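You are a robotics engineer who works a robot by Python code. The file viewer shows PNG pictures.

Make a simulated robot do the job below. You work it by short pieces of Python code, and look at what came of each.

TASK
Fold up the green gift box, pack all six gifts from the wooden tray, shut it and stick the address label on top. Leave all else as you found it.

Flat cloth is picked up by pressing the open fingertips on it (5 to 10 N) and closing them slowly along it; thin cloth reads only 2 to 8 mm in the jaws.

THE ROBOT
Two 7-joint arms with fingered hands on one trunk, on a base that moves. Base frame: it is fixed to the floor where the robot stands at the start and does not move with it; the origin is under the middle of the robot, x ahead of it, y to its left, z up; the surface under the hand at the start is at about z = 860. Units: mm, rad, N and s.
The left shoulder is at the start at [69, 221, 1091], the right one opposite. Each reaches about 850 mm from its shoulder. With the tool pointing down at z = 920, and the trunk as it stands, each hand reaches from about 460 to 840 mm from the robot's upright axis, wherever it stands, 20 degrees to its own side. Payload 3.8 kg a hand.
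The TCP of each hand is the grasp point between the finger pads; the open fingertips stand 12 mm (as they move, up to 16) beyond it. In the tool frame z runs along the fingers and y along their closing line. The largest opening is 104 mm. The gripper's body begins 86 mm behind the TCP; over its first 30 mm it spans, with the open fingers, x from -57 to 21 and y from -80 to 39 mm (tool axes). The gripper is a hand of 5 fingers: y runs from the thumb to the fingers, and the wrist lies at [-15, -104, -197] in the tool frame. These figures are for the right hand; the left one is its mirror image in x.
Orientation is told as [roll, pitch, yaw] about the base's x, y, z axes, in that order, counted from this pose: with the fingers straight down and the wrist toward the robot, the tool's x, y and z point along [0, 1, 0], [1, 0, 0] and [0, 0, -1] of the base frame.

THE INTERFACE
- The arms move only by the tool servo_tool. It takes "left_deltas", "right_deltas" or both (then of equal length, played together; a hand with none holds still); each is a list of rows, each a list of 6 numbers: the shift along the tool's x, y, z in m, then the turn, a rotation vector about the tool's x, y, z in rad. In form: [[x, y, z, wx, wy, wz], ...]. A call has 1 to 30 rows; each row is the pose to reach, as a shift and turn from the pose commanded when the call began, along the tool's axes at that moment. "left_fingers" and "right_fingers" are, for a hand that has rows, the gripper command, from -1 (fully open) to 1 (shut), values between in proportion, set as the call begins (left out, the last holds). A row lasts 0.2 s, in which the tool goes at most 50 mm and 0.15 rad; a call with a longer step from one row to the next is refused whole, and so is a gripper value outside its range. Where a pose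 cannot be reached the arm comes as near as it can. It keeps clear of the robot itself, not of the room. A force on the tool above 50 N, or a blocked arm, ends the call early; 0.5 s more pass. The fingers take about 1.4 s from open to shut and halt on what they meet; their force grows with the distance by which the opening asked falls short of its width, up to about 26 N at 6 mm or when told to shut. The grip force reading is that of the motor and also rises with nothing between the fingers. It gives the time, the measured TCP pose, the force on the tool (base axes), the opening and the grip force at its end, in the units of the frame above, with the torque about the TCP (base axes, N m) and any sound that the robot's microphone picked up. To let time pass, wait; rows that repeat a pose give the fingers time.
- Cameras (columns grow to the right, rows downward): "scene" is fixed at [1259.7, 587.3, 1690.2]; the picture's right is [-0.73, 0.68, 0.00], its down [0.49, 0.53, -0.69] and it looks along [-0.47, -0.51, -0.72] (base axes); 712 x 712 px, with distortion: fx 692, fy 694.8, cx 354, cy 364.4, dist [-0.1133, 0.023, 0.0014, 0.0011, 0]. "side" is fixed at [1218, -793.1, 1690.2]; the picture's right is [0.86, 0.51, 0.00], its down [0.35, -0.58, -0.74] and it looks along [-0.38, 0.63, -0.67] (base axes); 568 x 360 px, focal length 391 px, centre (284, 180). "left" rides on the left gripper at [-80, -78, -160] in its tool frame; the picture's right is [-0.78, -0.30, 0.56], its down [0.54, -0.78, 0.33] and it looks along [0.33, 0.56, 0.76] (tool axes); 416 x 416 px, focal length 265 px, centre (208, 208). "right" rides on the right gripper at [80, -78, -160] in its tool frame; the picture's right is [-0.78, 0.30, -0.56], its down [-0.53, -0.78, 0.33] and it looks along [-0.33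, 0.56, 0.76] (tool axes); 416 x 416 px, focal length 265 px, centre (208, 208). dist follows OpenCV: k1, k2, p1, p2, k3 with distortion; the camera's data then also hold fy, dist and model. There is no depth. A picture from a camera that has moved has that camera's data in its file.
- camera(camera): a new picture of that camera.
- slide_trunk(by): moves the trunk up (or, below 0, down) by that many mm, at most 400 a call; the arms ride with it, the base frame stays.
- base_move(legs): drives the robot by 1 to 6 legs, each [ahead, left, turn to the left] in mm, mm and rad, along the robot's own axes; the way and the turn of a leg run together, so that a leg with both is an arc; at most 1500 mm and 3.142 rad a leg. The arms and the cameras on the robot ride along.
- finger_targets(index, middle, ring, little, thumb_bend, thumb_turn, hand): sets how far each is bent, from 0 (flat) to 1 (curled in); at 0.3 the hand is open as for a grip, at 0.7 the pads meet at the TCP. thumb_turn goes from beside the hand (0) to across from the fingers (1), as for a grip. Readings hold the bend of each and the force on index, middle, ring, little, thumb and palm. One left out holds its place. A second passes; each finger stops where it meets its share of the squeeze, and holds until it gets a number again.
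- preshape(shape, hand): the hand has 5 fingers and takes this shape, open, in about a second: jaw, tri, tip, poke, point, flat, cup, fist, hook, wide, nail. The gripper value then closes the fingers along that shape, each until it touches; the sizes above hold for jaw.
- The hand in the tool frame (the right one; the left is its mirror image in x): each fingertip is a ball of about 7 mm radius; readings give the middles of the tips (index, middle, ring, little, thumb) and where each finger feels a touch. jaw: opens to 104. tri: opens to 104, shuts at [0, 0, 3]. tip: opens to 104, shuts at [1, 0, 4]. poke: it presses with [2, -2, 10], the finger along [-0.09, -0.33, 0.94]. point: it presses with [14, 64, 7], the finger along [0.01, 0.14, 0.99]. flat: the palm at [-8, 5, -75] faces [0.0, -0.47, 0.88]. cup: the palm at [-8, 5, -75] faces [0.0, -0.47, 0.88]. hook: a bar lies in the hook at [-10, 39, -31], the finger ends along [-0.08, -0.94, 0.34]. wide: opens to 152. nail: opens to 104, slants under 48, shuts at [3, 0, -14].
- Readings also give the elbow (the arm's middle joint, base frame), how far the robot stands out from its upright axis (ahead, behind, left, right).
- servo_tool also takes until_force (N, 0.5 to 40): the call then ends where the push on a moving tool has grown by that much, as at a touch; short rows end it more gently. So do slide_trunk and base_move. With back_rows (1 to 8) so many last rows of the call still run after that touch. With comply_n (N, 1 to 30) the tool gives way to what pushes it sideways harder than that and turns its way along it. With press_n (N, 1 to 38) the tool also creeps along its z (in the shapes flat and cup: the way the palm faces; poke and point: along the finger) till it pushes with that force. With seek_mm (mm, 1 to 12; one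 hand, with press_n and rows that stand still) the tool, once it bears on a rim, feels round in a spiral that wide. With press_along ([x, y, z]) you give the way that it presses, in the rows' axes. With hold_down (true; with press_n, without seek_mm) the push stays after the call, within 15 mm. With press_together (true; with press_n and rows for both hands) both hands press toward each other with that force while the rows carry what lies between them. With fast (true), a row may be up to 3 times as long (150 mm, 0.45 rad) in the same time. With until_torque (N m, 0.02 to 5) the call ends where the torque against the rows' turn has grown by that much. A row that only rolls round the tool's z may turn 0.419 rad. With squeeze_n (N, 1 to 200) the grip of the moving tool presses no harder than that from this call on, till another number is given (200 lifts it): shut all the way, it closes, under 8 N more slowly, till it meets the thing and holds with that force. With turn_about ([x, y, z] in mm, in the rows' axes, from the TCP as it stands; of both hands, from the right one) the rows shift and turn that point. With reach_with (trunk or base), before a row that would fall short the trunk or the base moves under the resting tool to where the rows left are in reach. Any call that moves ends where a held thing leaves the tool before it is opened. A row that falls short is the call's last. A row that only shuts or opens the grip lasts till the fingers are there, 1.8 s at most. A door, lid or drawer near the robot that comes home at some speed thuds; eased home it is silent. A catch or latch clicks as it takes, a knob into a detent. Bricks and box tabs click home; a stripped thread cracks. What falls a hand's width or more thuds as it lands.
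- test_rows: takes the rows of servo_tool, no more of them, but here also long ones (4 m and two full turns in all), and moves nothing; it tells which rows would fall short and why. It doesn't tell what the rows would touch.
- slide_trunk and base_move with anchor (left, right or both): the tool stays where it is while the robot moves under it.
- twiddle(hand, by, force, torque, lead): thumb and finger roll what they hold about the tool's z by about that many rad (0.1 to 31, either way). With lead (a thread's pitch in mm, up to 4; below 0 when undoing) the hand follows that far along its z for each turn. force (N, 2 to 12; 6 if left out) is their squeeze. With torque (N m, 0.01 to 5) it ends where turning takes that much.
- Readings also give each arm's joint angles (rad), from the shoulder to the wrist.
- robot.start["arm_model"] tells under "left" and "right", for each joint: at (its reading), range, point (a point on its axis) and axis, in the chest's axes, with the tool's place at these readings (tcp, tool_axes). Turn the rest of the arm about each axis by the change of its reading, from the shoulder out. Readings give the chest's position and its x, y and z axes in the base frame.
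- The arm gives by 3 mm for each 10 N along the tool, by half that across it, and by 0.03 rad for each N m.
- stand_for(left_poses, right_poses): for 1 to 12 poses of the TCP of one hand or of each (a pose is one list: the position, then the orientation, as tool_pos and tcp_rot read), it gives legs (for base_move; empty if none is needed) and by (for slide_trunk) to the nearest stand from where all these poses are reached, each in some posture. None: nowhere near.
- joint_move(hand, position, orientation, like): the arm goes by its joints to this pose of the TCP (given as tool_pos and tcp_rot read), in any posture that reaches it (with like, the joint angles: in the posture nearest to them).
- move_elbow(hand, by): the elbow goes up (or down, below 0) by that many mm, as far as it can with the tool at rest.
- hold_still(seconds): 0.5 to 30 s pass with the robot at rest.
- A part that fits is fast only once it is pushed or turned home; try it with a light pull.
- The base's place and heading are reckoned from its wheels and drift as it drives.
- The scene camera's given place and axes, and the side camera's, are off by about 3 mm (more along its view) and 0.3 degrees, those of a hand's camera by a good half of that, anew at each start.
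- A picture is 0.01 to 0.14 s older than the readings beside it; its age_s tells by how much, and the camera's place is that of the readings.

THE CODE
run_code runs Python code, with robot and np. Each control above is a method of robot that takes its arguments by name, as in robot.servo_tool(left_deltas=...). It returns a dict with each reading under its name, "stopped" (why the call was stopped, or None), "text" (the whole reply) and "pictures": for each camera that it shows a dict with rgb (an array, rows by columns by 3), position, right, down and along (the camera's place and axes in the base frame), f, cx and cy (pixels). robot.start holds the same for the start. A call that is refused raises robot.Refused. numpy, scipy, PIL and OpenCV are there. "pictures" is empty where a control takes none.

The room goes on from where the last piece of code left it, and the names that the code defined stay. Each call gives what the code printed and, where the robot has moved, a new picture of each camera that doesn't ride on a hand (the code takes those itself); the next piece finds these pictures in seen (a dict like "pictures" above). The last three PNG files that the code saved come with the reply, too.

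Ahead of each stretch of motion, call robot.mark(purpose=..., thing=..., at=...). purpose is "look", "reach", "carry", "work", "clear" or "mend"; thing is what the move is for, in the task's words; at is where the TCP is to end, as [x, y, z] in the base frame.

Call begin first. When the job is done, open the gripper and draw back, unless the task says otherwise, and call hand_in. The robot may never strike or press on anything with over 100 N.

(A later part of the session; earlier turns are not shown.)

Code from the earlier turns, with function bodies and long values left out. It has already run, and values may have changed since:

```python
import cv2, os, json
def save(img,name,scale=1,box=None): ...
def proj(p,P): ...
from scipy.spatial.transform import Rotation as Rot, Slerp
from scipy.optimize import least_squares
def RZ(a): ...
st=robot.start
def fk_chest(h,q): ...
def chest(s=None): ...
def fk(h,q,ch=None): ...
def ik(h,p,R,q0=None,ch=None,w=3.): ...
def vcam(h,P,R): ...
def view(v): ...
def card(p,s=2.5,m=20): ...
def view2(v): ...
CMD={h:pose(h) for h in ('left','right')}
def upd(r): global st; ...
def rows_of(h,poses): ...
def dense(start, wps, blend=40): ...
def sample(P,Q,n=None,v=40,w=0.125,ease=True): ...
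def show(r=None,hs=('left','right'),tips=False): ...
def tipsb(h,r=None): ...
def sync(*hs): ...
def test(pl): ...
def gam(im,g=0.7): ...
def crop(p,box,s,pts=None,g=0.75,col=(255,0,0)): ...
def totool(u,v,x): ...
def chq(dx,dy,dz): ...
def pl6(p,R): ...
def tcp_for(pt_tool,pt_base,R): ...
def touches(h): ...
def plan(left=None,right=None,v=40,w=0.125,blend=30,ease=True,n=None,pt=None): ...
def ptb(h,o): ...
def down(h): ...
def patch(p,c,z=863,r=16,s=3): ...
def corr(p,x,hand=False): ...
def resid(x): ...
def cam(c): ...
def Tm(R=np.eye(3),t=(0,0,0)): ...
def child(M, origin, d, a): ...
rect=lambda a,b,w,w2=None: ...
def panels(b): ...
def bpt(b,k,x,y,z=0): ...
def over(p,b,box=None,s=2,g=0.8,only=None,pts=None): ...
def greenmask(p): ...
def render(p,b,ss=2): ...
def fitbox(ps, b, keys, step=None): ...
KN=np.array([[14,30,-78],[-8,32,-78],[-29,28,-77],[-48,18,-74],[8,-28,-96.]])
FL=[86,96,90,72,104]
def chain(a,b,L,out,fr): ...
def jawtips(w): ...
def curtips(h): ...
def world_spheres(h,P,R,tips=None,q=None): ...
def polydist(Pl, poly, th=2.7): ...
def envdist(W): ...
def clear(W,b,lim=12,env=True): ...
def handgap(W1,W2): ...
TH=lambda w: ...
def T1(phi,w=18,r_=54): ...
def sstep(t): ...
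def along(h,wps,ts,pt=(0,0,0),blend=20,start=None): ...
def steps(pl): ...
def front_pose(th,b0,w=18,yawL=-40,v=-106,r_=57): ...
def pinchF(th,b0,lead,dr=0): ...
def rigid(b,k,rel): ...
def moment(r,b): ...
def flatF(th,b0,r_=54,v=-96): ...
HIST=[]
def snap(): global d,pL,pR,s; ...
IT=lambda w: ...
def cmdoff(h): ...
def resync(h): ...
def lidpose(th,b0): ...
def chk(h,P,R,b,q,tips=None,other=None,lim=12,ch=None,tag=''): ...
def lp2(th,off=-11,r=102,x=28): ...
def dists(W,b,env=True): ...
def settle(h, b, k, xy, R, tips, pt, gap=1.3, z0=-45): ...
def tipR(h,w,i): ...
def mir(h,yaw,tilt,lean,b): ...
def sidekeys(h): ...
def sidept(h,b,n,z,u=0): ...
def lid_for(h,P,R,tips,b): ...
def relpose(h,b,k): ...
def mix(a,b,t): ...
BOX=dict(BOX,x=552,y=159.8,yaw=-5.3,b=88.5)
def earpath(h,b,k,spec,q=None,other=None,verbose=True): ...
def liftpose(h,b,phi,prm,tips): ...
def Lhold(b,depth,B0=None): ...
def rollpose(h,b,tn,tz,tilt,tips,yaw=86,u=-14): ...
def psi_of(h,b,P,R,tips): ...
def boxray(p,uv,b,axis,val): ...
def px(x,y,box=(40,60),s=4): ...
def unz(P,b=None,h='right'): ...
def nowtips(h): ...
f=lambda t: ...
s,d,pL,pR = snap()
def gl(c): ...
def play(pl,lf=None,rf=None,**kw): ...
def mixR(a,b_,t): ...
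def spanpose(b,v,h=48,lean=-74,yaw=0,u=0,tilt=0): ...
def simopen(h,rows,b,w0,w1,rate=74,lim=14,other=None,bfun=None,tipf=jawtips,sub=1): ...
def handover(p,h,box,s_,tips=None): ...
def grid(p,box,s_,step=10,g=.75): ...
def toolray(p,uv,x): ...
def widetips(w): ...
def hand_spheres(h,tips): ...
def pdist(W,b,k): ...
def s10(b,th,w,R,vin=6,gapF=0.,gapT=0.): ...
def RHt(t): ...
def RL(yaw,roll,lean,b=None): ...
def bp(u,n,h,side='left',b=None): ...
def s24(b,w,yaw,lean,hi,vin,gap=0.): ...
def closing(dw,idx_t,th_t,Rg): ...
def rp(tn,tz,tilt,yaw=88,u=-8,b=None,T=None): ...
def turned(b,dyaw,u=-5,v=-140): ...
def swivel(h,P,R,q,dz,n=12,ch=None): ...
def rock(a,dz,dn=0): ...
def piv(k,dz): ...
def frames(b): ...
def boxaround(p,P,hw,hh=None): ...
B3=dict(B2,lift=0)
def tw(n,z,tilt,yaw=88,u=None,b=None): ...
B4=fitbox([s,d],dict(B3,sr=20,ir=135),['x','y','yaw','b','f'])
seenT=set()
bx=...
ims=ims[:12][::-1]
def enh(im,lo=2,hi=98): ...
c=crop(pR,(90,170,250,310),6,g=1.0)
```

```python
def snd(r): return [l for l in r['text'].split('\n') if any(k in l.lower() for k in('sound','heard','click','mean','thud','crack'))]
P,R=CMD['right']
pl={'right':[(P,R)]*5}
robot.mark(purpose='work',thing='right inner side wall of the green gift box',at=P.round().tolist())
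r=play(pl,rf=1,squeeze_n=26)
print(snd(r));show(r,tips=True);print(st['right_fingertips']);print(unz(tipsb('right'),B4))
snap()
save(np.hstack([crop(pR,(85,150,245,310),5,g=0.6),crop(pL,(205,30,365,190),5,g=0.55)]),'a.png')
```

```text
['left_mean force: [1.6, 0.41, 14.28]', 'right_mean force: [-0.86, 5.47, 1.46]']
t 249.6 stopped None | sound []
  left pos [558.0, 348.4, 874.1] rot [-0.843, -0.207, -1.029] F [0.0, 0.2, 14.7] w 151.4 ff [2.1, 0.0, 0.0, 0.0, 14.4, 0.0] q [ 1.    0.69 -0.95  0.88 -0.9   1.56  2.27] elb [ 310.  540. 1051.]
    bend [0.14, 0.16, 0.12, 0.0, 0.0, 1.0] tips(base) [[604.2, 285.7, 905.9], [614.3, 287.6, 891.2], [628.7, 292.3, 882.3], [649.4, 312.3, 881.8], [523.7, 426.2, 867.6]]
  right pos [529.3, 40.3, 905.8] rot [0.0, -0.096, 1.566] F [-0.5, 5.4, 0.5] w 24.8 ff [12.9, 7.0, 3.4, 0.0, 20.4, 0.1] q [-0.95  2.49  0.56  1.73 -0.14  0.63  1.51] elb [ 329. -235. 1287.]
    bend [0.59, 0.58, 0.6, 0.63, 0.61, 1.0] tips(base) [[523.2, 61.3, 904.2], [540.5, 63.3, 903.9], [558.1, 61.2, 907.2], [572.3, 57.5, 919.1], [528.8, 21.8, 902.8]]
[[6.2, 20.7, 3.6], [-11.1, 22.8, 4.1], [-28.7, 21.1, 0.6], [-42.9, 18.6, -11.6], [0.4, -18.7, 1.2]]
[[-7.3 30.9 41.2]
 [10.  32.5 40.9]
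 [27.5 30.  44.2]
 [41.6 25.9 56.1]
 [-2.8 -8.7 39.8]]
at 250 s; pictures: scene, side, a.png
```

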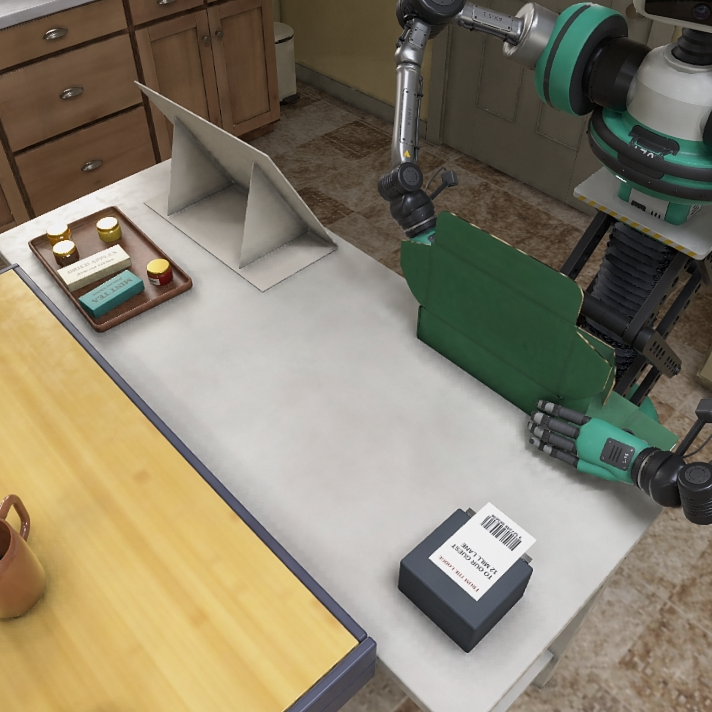

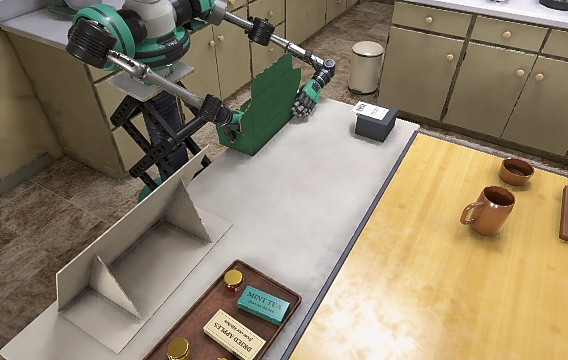

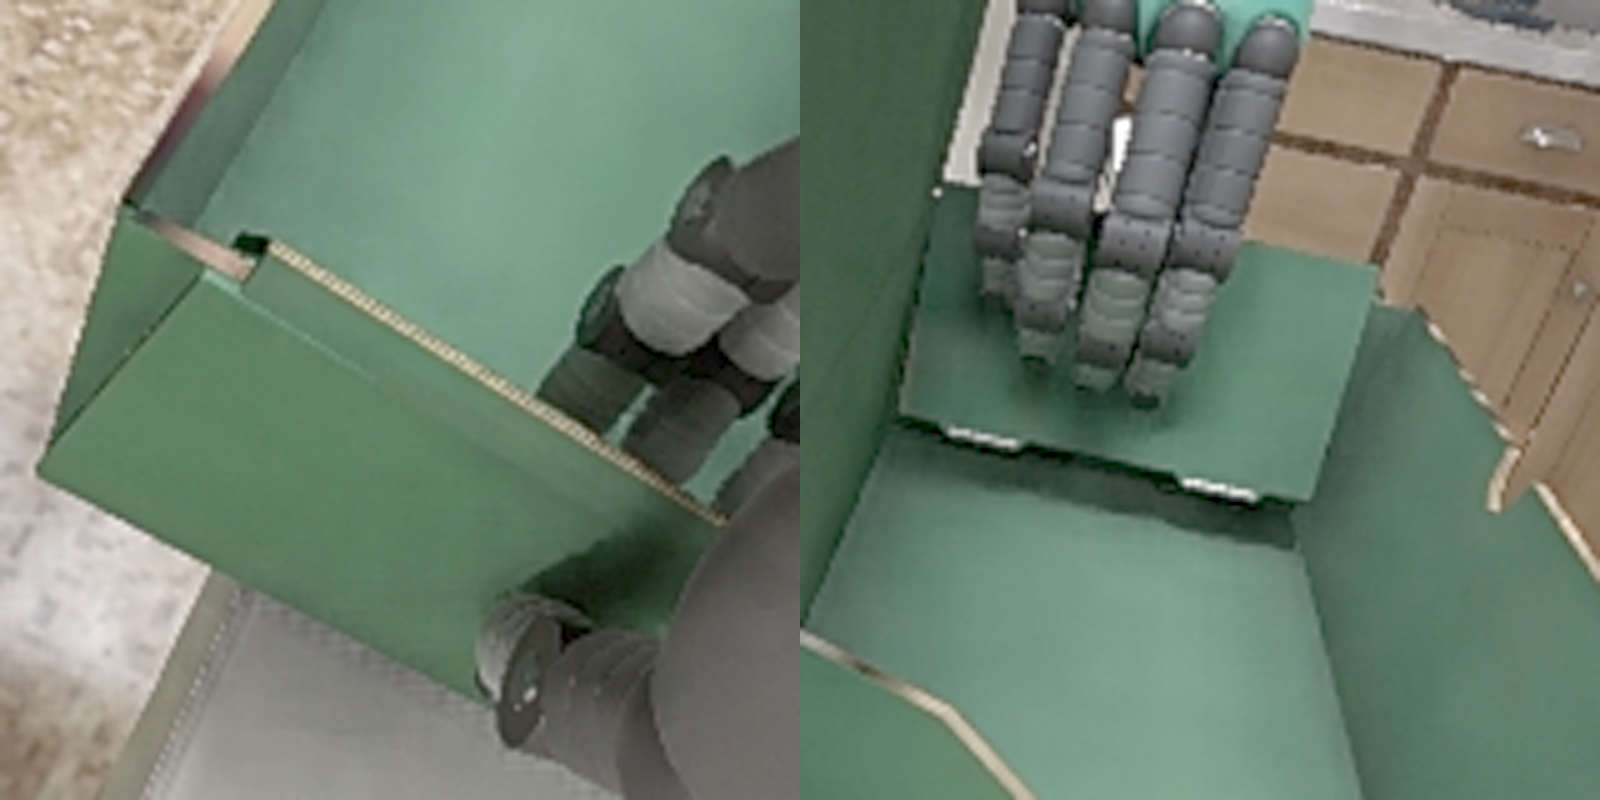

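```python
BOX.update(B4);BOX.update(sr=8,ir=141,lift=0)
Bs=dict(BOX,b=84,f=84)
print(KN,FL)
Lw=curtips('left')
def lp(u,v,z,yaw,tilt,lean,pt,b=None):
    b=b or BOX;R=mir('left',yaw,tilt,lean,b);return tcp_for(pt,bpt(b,'base',u,v,z),R),R
# present pose in these terms
P0,Rl0=CMD['left']
res=least_squares(lambda x:Rot.from_matrix(mir('left',*x,BOX).T@Rl0).as_rotvec(),[58,12,48]);print(res.x)
mid=np.array(st['left_fingertips'][1])
def uvz(P,b=None):
    b=b or BOX;P=np.atleast_2d(P);return (np.linalg.inv(frames(b)['base'])@np.c_[P,np.ones(len(P))].T).T[:,:3].round(1)
print(uvz(tipsb('left')))
y0,t0,l0=res.x
wps=[lp(92,135,36,y0,t0,l0,mid),lp(70,195,58,y0+8,t0+2,l0*.8,mid),lp(10,190,100,82,18,l0*.35,mid),lp(-8,140,103,90,20,0,mid)]
pl=plan(left=wps,v=40,w=0.13,blend=25,pt={'left':None} if False else None)
q=np.array(st['left_joint angles'])
for i,(P,R) in enumerate(pl['left']):
    q=chk('left',P,R,Bs,q,Lw,lim=14,tag=str(i))
test(pl)
```

```text
[[ 14.  30. -78.]
 [ -8.  32. -78.]
 [-29.  28. -77.]
 [-48.  18. -74.]
 [  8. -28. -96.]] [86, 96, 90, 72, 104]
[76.16 20.89 46.37]
[[ 79.5 113.7  42.9]
 [ 89.7 115.3  28.2]
 [104.1 119.6  19.3]
 [125.3 139.   18.8]
 [  2.7 256.2   4.6]]
0 [559. 362. 876.] ik 0.0 0.0 m 0.37 [ 1.    0.68 -0.94  0.81 -0.88  1.61  2.2 ]  | thumb-il:-5 idx-back:-4 thumb-table:-2 idx-bl:1 idx-wl:6 idx-lid:8 mid-back:8 mid-bl:12
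1 [556. 391. 884.] ik 0.0 0.0 m 0.3 [ 1.03  0.7  -0.93  0.77 -0.89  1.68  2.12]  | thumb-table:4 idx-bl:7 thumb-il:8 idx-wl:11 idx-back:12 mid-bl:13
2 [549. 424. 892.] ik 0.0 0.0 m 0.23 [ 1.04  0.75 -0.92  0.77 -0.9   1.74  2.02]  | thumb-table:11
3 [535. 432. 903.] ik 0.0 0.0 m 0.32 [ 0.97  0.89 -0.89  1.01 -0.89  1.66  2.  ]  | 
4 [520. 432. 915.] ik 0.0 0.0 m 0.44 [ 0.9   1.03 -0.85  1.26 -0.87  1.53  1.99]  | 
5 [505. 430. 926.] ik 0.0 0.0 m 0.56 [ 0.83  1.16 -0.82  1.45 -0.86  1.42  1.96]  | 
6 [500. 418. 929.] ik 0.0 0.0 m 0.65 [ 0.79  1.21 -0.8   1.57 -0.86  1.33  1.89]  | 
7 [502. 401. 927.] ik 0.0 0.0 m 0.71 [ 0.77  1.22 -0.79  1.63 -0.87  1.27  1.82]  | 
8 [503. 388. 926.] ik 0.0 0.0 m 0.75 [ 0.75  1.22 -0.78  1.67 -0.88  1.22  1.76]  | 
9 [503. 383. 926.] ik 0.0 0.0 m 0.77 [ 0.75  1.22 -0.78  1.69 -0.89  1.21  1.74]  | 
10 rows: every row is in reach
left fingertips at the last pose, as now bent (base frame): [[499.0, 311.0, 968.0], [516.0, 309.0, 966.0], [533.0, 310.0, 970.0], [551.0, 324.0, 989.0], [500.0, 467.0, 911.0]]
at 250 s; pictures: scene, side
```

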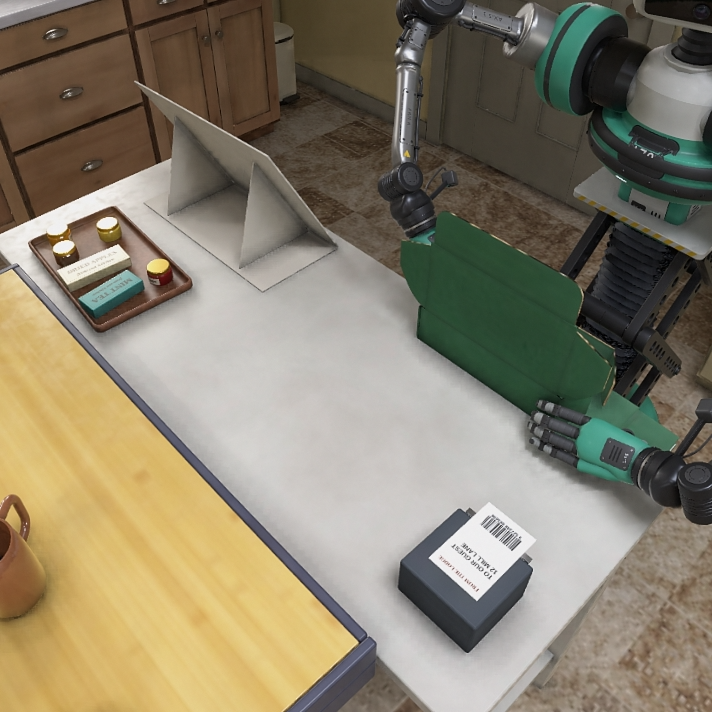

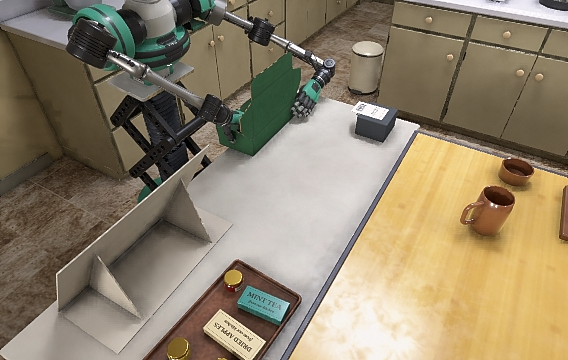

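```python
th=np.array(st['left_fingertips'][4]);tb=P0+Rl0@th
R1=RZ(4.5)@Rl0;w1=(tcp_for(th,tb+[0,0,3],R1),R1)
print(uvz(np.array(st['left_fingertips'])@R1.T+w1[0]))
wps=[w1,lp(97,140,41,y0-4,t0,l0,mid),lp(70,197,60,y0+6,t0+2,l0*.8,mid),lp(10,190,100,84,18,l0*.35,mid),lp(-8,135,103,90,20,0,mid)]
pa=plan(left=wps[:1],n=2);
sv=CMD['left'];CMD['left']=w1;pb=plan(left=wps[1:],v=40,w=0.13,blend=20);CMD['left']=sv
pl={'left':pa['left']+pb['left']}
q=np.array(st['left_joint angles'])
for i,(P,R) in enumerate(pl['left']):
    q=chk('left',P,R,Bs,q,Lw,lim=10,tag=str(i))
robot.mark(purpose='mend',thing='left ears of the green gift box (to stand the long walls upright)',at=pl['left'][-1][0].round().tolist())
r=play(pl);show(r)
if not r['stopped']:
    r=upd(robot.preshape(shape='flat',hand='left'));show(r,tips=True);print(st['left_fingertips'])
snap()
save(np.hstack([crop(pR,(0,0,416,416),2,g=0.6),crop(pL,(0,0,416,416),2,g=0.6)]),'b.png')
```

```text
[[ 87.7 120.   44.5]
 [ 98.  121.9  30. ]
 [112.3 126.9  21.2]
 [132.1 147.8  20.5]
 [  1.5 255.   -0.5]]
0 [559. 349. 871.] ik 0.0 0.0 m 0.45 [ 0.96  0.7  -0.93  0.89 -0.87  1.53  2.24]  | thumb-il:-7 thumb-table:-6 idx-back:-1 idx-bl:5 idx-wl:7 idx-lid:8
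1 [562. 350. 873.] ik 0.0 0.0 m 0.49 [ 0.95  0.72 -0.92  0.92 -0.86  1.49  2.26]  | thumb-il:-7 thumb-table:-5 idx-back:4 idx-bl:9
2 [561. 364. 880.] ik 0.0 0.0 m 0.45 [ 0.96  0.74 -0.91  0.91 -0.86  1.53  2.25]  | thumb-il:0 idx-back:2 thumb-table:2 idx-bl:5 idx-wl:9
3 [556. 393. 888.] ik 0.0 0.0 m 0.36 [ 0.99  0.76 -0.91  0.87 -0.86  1.61  2.17]  | thumb-table:8
4 [547. 425. 894.] ik 0.0 0.0 m 0.27 [ 1.01  0.79 -0.9   0.84 -0.88  1.7   2.05]  | 
5 [535. 433. 904.] ik 0.0 0.0 m 0.33 [ 0.96  0.9  -0.88  1.02 -0.88  1.65  2.01]  | 
6 [521. 432. 915.] ik 0.0 0.0 m 0.42 [ 0.9   1.02 -0.85  1.23 -0.88  1.55  1.99]  | 
7 [508. 432. 925.] ik 0.0 0.0 m 0.51 [ 0.85  1.13 -0.82  1.41 -0.87  1.46  1.95]  | 
8 [502. 419. 929.] ik 0.0 0.0 m 0.61 [ 0.81  1.19 -0.8   1.53 -0.87  1.37  1.89]  | 
9 [503. 399. 927.] ik 0.0 0.0 m 0.69 [ 0.77  1.2  -0.78  1.62 -0.88  1.29  1.82]  | 
10 [503. 384. 926.] ik 0.0 0.0 m 0.75 [ 0.75  1.21 -0.78  1.68 -0.89  1.23  1.77]  | 
11 [503. 378. 926.] ik 0.0 0.0 m 0.78 [ 0.74  1.21 -0.77  1.7  -0.9   1.2   1.75]  | 
t 252.4 stopped None | sound []
  left pos [503.4, 376.4, 924.9] rot [-0.006, -0.352, -1.546] F [0.0, -0.2, -0.7] w 151.4 ff [0.0, 0.1, 0.0, 0.0, 0.0, 0.0] q [ 0.74  1.21 -0.77  1.7  -0.9   1.21  1.75] elb [ 198.  639. 1103.]
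  right pos [530.8, 37.4, 904.9] rot [0.0, -0.089, 1.563] F [-0.7, 2.0, 3.3] w 24.3 ff [12.0, 6.6, 2.8, 0.0, 22.5, 0.1] q [-0.94  2.49  0.56  1.73 -0.14  0.63  1.51] elb [ 328. -234. 1286.]
t 253.3 stopped None | sound []
  left pos [503.4, 376.6, 924.8] rot [-0.007, -0.35, -1.545] F [0.6, -1.4, 0.6] w 96.0 ff [0.0, 0.1, 0.0, 0.0, 0.0, 0.1] q [ 0.74  1.21 -0.77  1.7  -0.89  1.21  1.75] elb [ 198.  639. 1103.]
    bend [0.01, 0.02, 0.03, 0.03, 0.32, 0.15] tips(base) [[493.6, 294.8, 980.0], [516.2, 284.9, 976.4], [538.1, 294.9, 978.0], [558.0, 320.2, 981.4], [452.3, 344.6, 983.6]]
  right pos [530.8, 37.4, 904.9] rot [0.0, -0.089, 1.563] F [-1.0, 1.2, 3.1] w 24.3 ff [11.9, 6.6, 2.7, 0.0, 22.5, 0.1] q [-0.94  2.49  0.56  1.73 -0.14  0.63  1.51] elb [ 328. -234. 1286.]
    bend [0.59, 0.59, 0.61, 0.63, 0.61, 1.0] tips(base) [[524.8, 58.4, 903.2], [541.3, 59.3, 902.2], [558.9, 56.5, 906.5], [573.8, 54.6, 918.1], [529.5, 19.9, 901.1]]
[[-12.1, 95.5, -23.8], [10.3, 104.1, -17.0], [32.4, 95.8, -21.9], [52.9, 73.7, -33.7], [-52.2, 49.0, -44.3]]
at 253 s; pictures: scene, side, b.png
```

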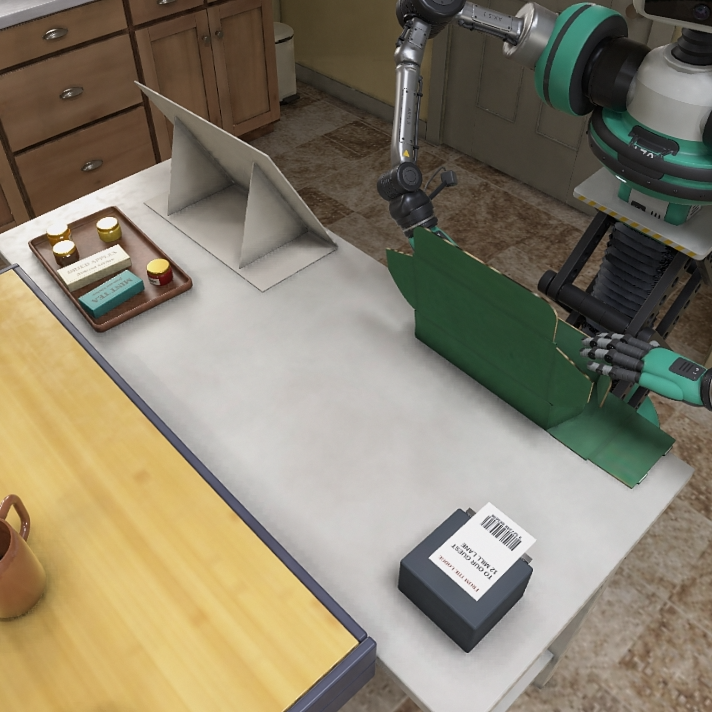

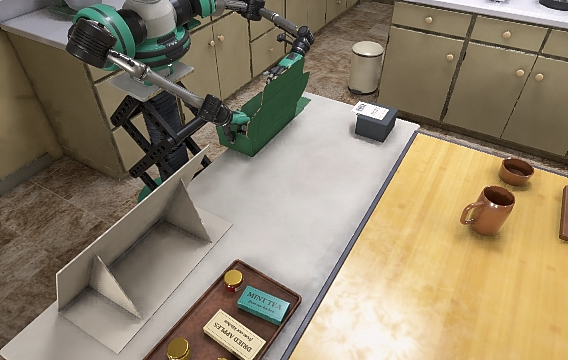

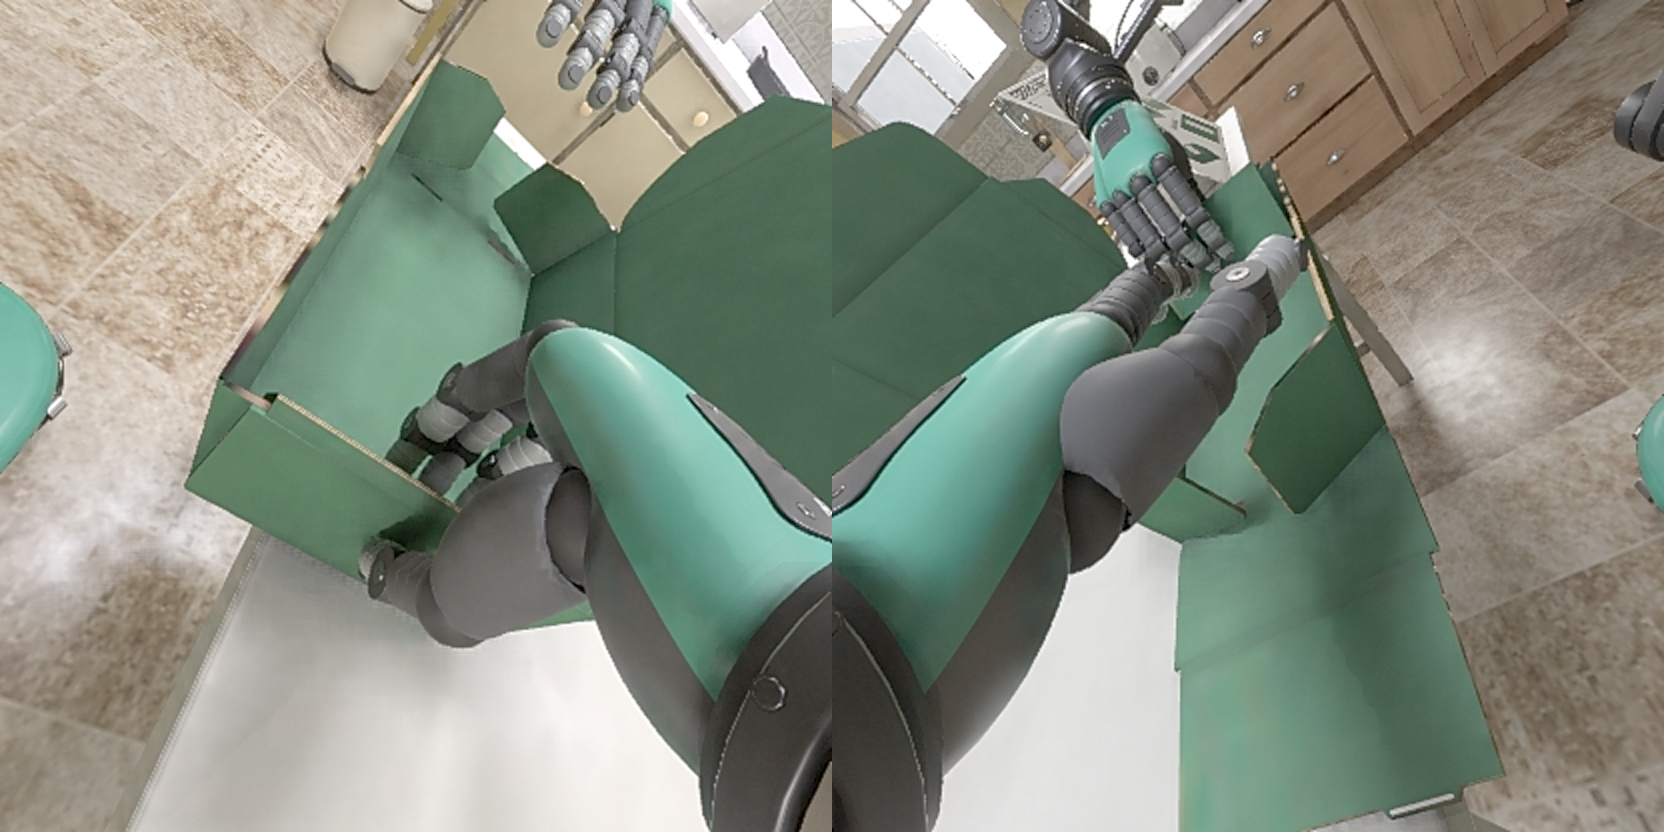

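```python
B5=fitbox([s,d],dict(BOX,b=82,f=84),['x','y','yaw','b','f','lid'])
B5=fitbox([s,d,pR,pL],B5,['x','y','yaw','b','f','fl','bl'])
save(np.hstack([over(pR,B5,(180,0,340,160),5,g=0.6),over(pL,B5,(140,140,300,300),5,g=0.6)]),'a.png')
save(over(s,B5,boxaround(s,[530,300,900],80),6,g=.6),'b.png')
for k in('fl','bl'): print(k,uvz(panels(B5)[k],B5).tolist())
print(uvz(tipsb('left'),B5))
```

```text
{'x': 530.3, 'y': 167.6, 'yaw': -0.3, 'b': 78.7, 'f': 89.0, 'lid': 1.6} 1510
{'x': 529.9, 'y': 167.3, 'yaw': -0.3, 'b': 79.0, 'f': 84.7, 'fl': 56.8, 'bl': 76.2} 9066
fl [[-69.7, 137.0, 2.5], [-18.1, 170.9, 7.3], [-16.2, 172.3, 10.0], [-20.5, 172.3, 55.8], [-42.3, 158.9, 68.8], [-75.8, 137.0, 67.7]]
bl [[70.0, 137.0, 2.5], [10.9, 151.8, 13.9], [9.0, 152.4, 16.9], [17.7, 152.4, 62.0], [44.0, 146.5, 72.2], [82.5, 137.0, 66.8]]
[[-37.  127.3 117. ]
 [-14.3 117.5 113.4]
 [  7.5 127.6 115. ]
 [ 27.3 153.  118.4]
 [-78.5 176.8 120.6]]
at 253 s; pictures: a.png, b.png
```

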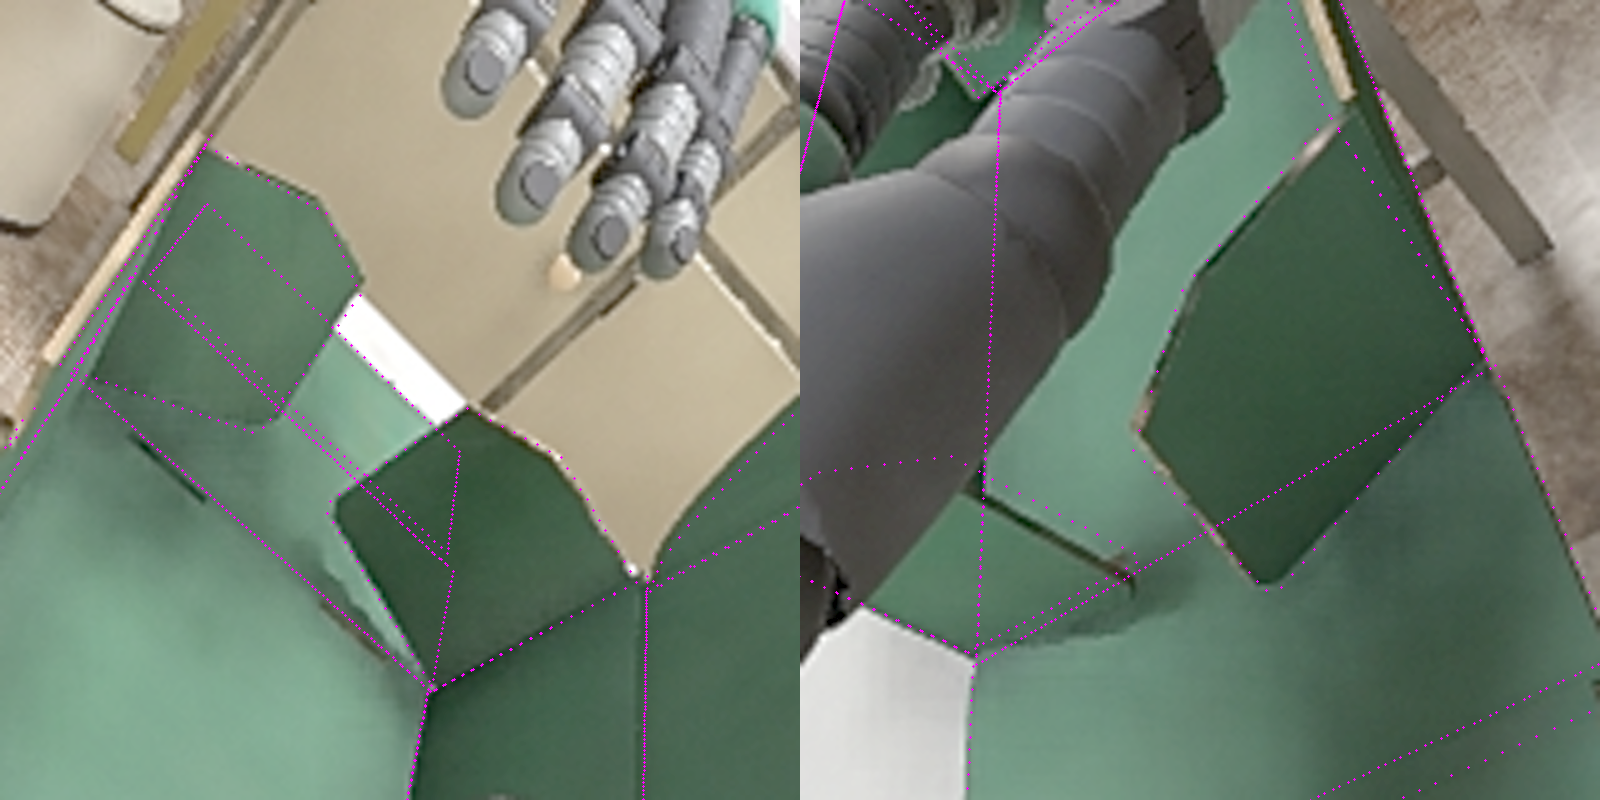

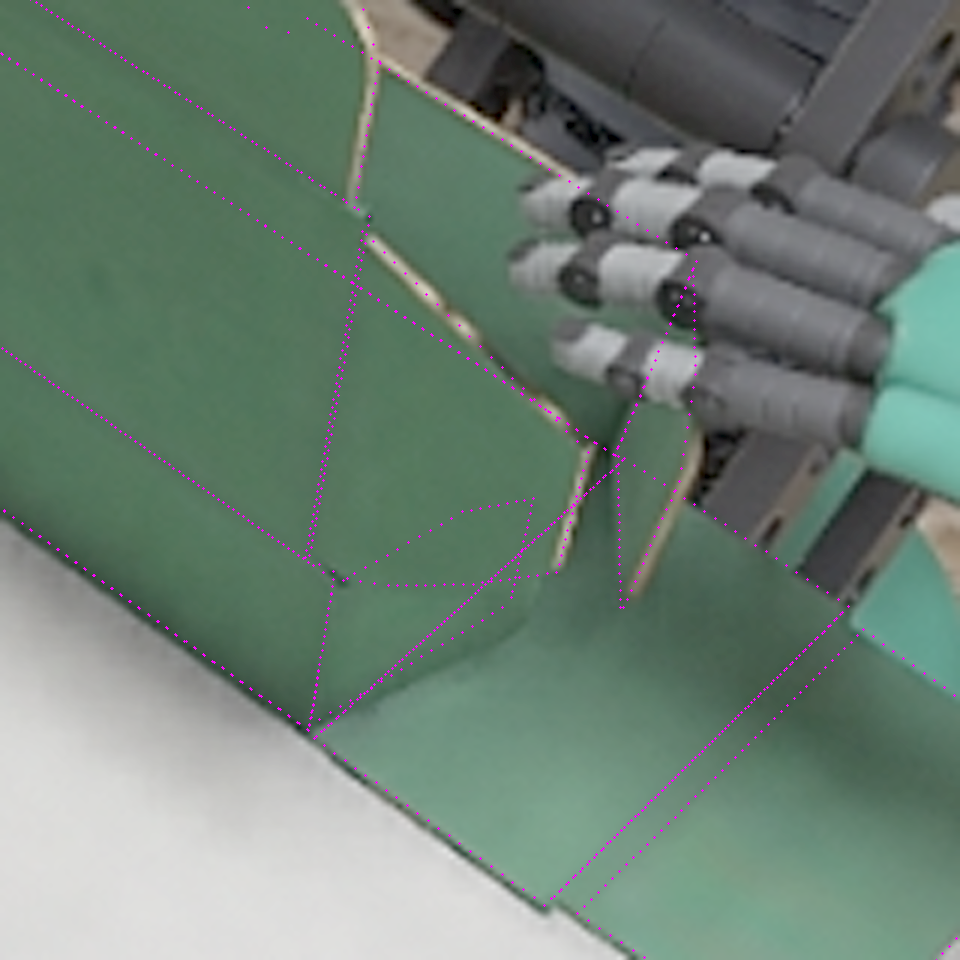

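```python
bx=boxaround(d,[560,30,905],26,26)
o=HIST[-2]
save(np.hstack([crop(o[2],bx,15,g=0.55),crop(d,bx,15,g=0.55)]),'a.png')
bx=boxaround(s,[600,28,915],30,40)
save(np.hstack([crop(o[1],bx,12,g=0.5),crop(s,bx,12,g=0.5)]),'b.png')
save(np.hstack([crop(o[4],(95,175,165,245),12,g=0.6),crop(pR,(95,175,165,245),12,g=0.6)]),'c.png')
```

```text
at 253 s; pictures: a.png, b.png, c.png
```

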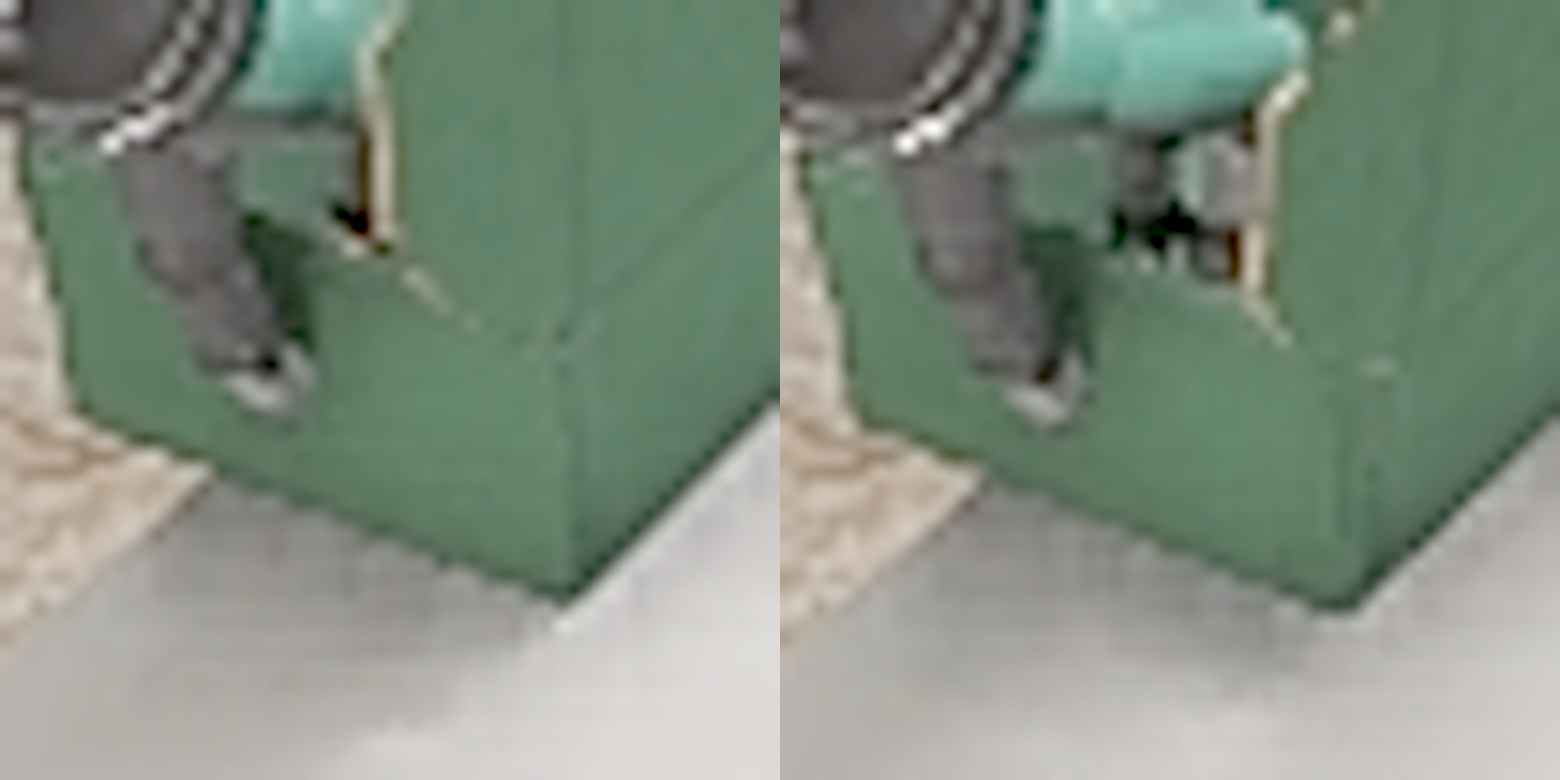

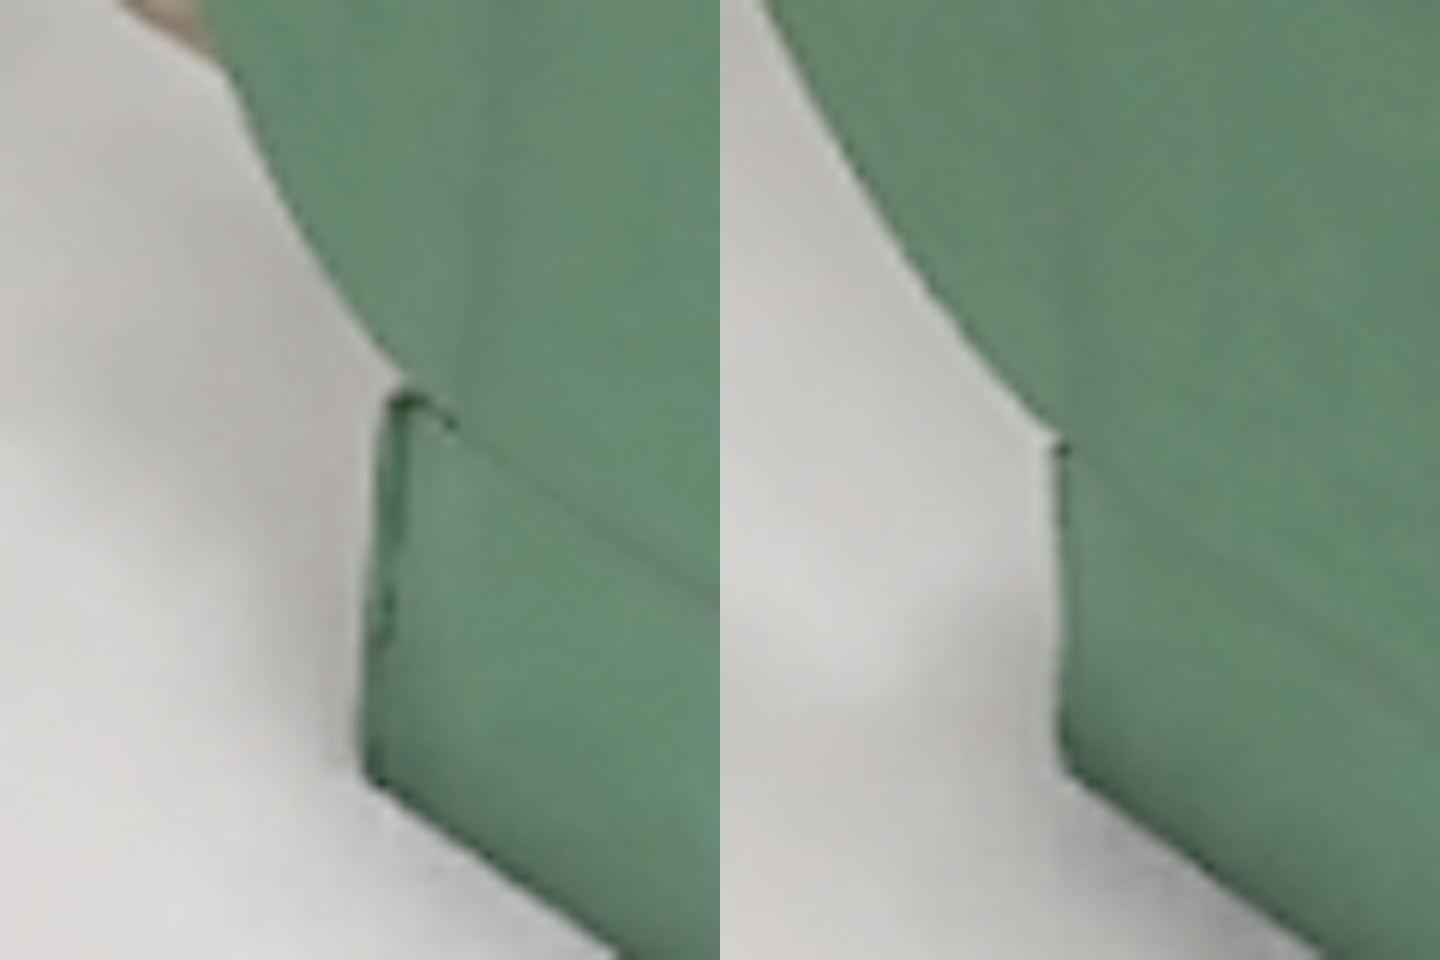

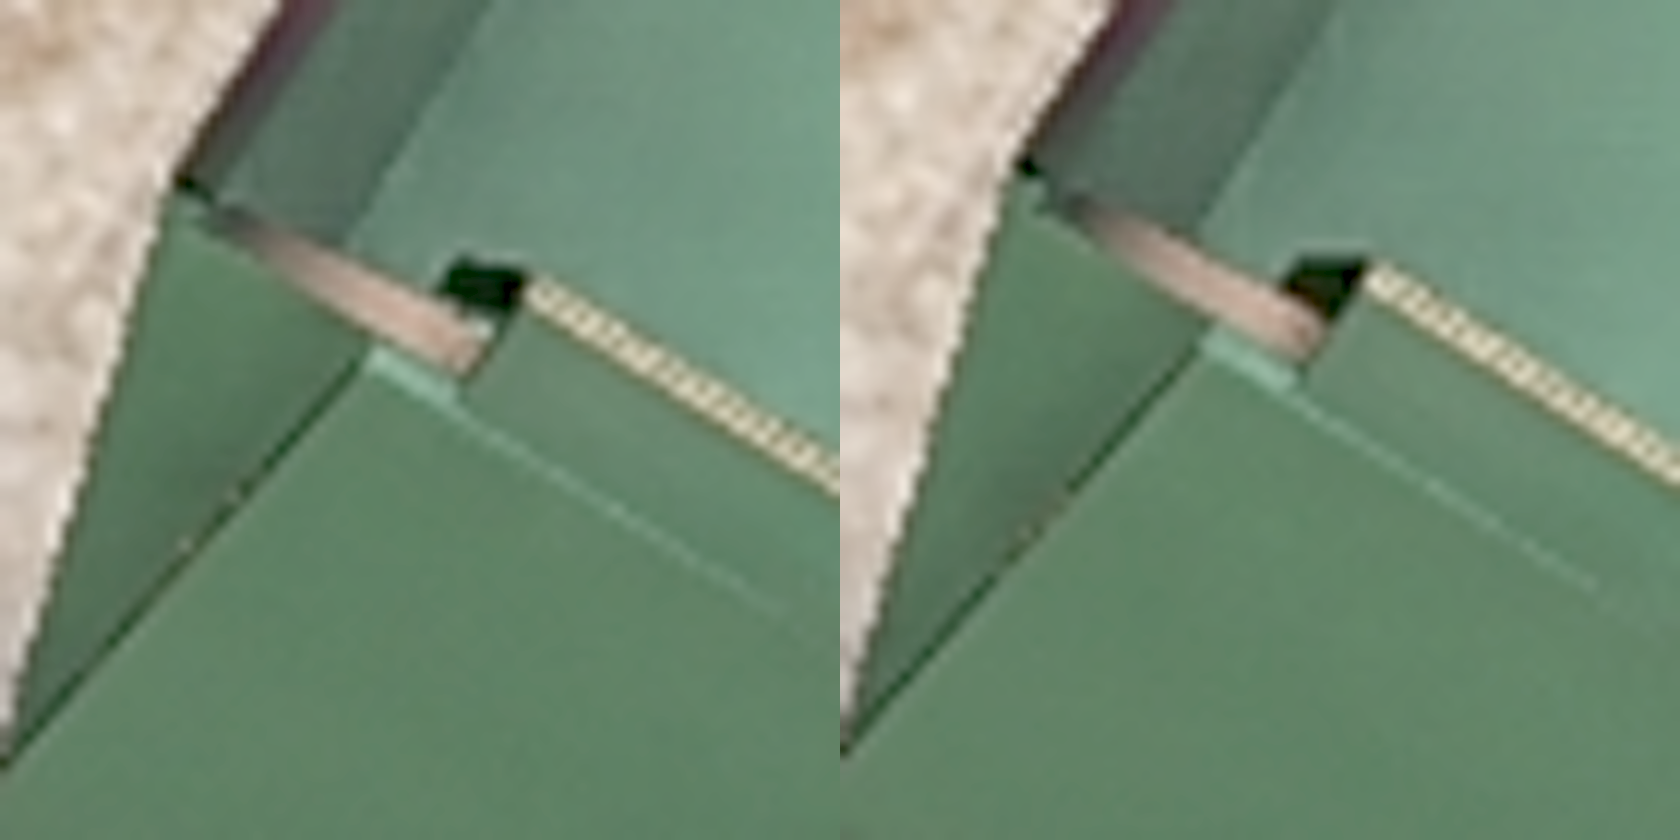

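```python
save(over(pL,B5,(150,240,416,416),6,g=0.7),'a.png')
# rays of the strip's edges in the box's (n,z) plane for several right-camera pictures
def prof(p,b,u,zs,n=-2.7):
    P=np.array([[sidept('right',b,n,z,uu) for uu in np.linspace(u-6,u+6,13)] for z in zs]);uv=proj(p,P.reshape(-1,3)).astype(np.float32).reshape(len(zs),13,2)
    return cv2.remap(p['rgb'],uv[...,0],uv[...,1],cv2.INTER_CUBIC).astype(float).mean(1)
import matplotlib;matplotlib.use('Agg');import matplotlib.pyplot as plt
fig,ax=plt.subplots(3,3,figsize=(16,11));zs=np.arange(58,95,.2)
for a,i in zip(ax.ravel(),[54,56,58,60,61,64,65,66,len(HIST)-1]):
    p=HIST[i][4];b=B5 if i==len(HIST)-1 else B4
    c=prof(p,b,-52,zs);C=unz(p['position'],b)[0]
    a.plot(zs,c[:,0],'r',zs,c[:,1],'g');a.set_title(f"t{HIST[i][0]} cam n{C[1]:.0f} z{C[2]:.0f} elev {np.degrees(np.arctan2(C[2]-74,-C[1])):.0f}");a.grid();a.set_xticks(range(58,96,2))
plt.tight_layout();plt.savefig('b.png',dpi=95)
```

```text
Traceback (most recent call last):
  File "code200", line 7, in <module>
    import matplotlib;matplotlib.use('Agg');import matplotlib.pyplot as plt
    ^^^^^^^^^^^^^^^^^
ModuleNotFoundError: No module named 'matplotlib'
at 253 s; pictures: a.png
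```

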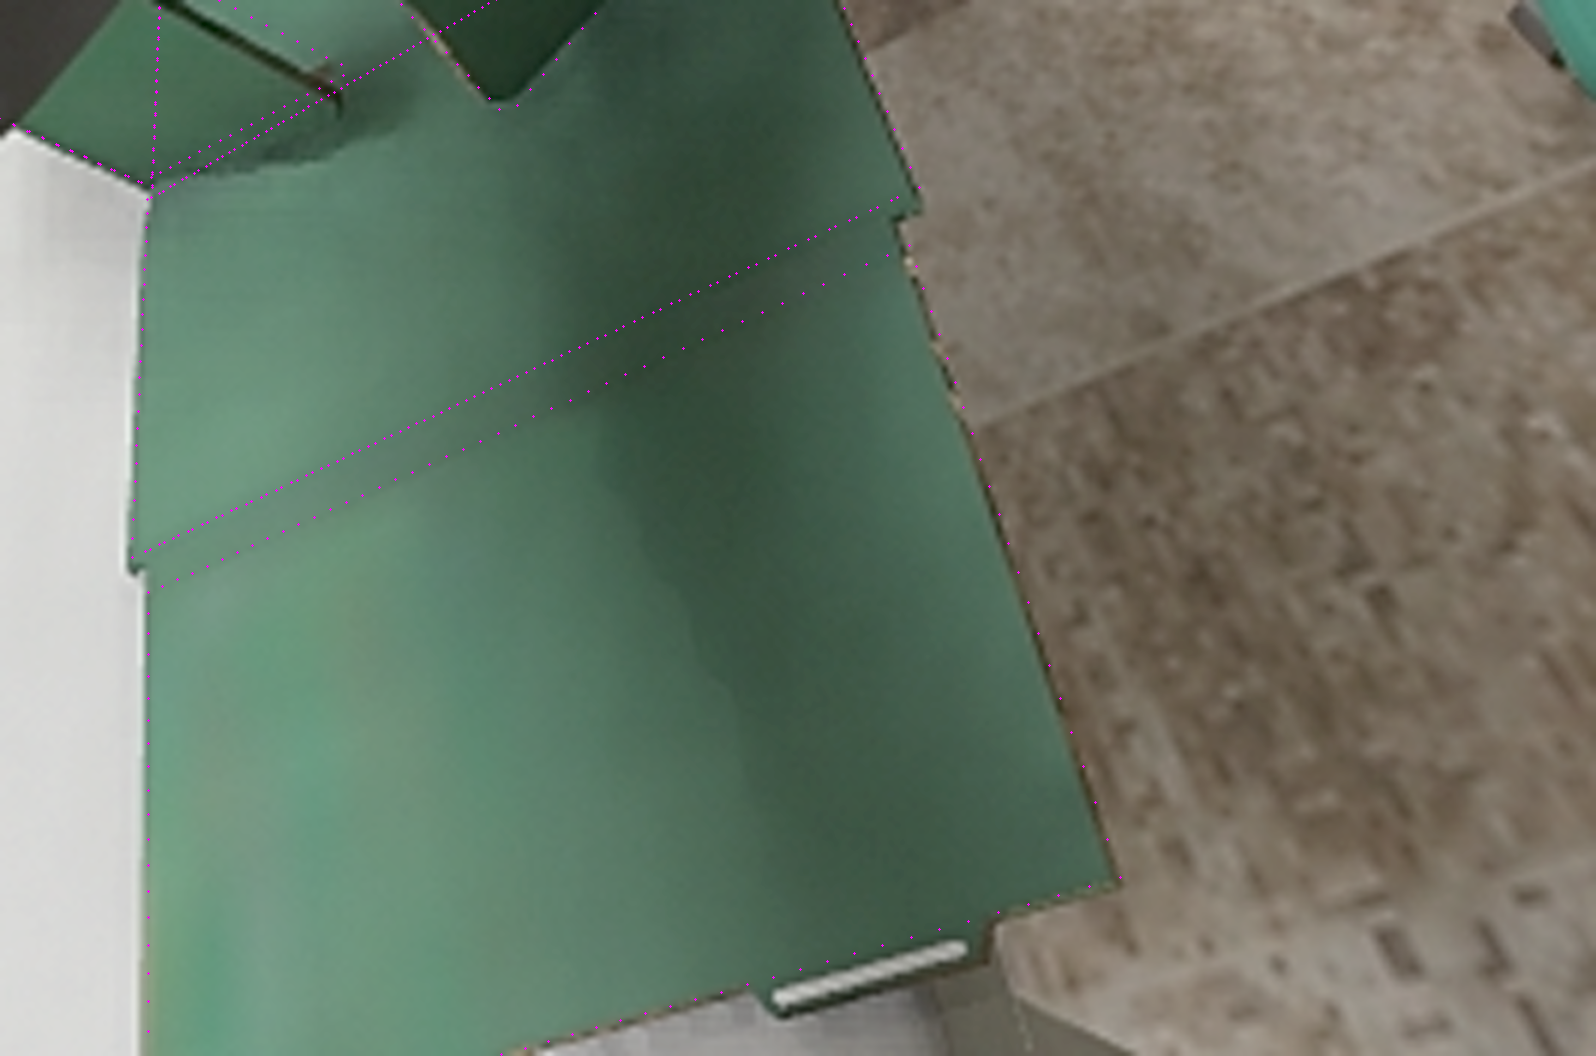

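```python
ims=[]
for i in [54,56,58,60,61,64,65,66,len(HIST)-1]:
    p=HIST[i][4];b=B5 if i==len(HIST)-1 else B4
    us=np.arange(-90,-30,.125);zs=np.arange(95,50,-.125)
    F=frames(b)['base'];U,Z=np.meshgrid(us,zs);P=(np.stack([U,np.full_like(U,-142.2),Z,np.ones_like(U)],-1).reshape(-1,4)@F.T)[:,:3]
    uv=proj(p,P).astype(np.float32).reshape(len(zs),len(us),2);im=np.ascontiguousarray(gam(cv2.remap(p['rgb'],uv[...,0],uv[...,1],cv2.INTER_CUBIC),.6))
    C=unz(p['position'],b)[0]
    for z in range(55,95,5): cv2.line(im,(470,int((95-z)*8)),(480,int((95-z)*8)),(255,0,0),1);cv2.putText(im,str(z),(445,int((95-z)*8)+4),0,.4,(255,0,0),1)
    cv2.putText(im,f"t{HIST[i][0]} elev {np.degrees(np.arctan2(C[2]-74,-C[1])):.0f} u{C[0]:.0f}",(5,20),0,.6,(255,0,0),2);ims.append(im)
save(np.vstack([np.hstack(ims[i:i+3]) for i in(0,3,6)]),'a.png')
```

```text
at 253 s; pictures: a.png
```

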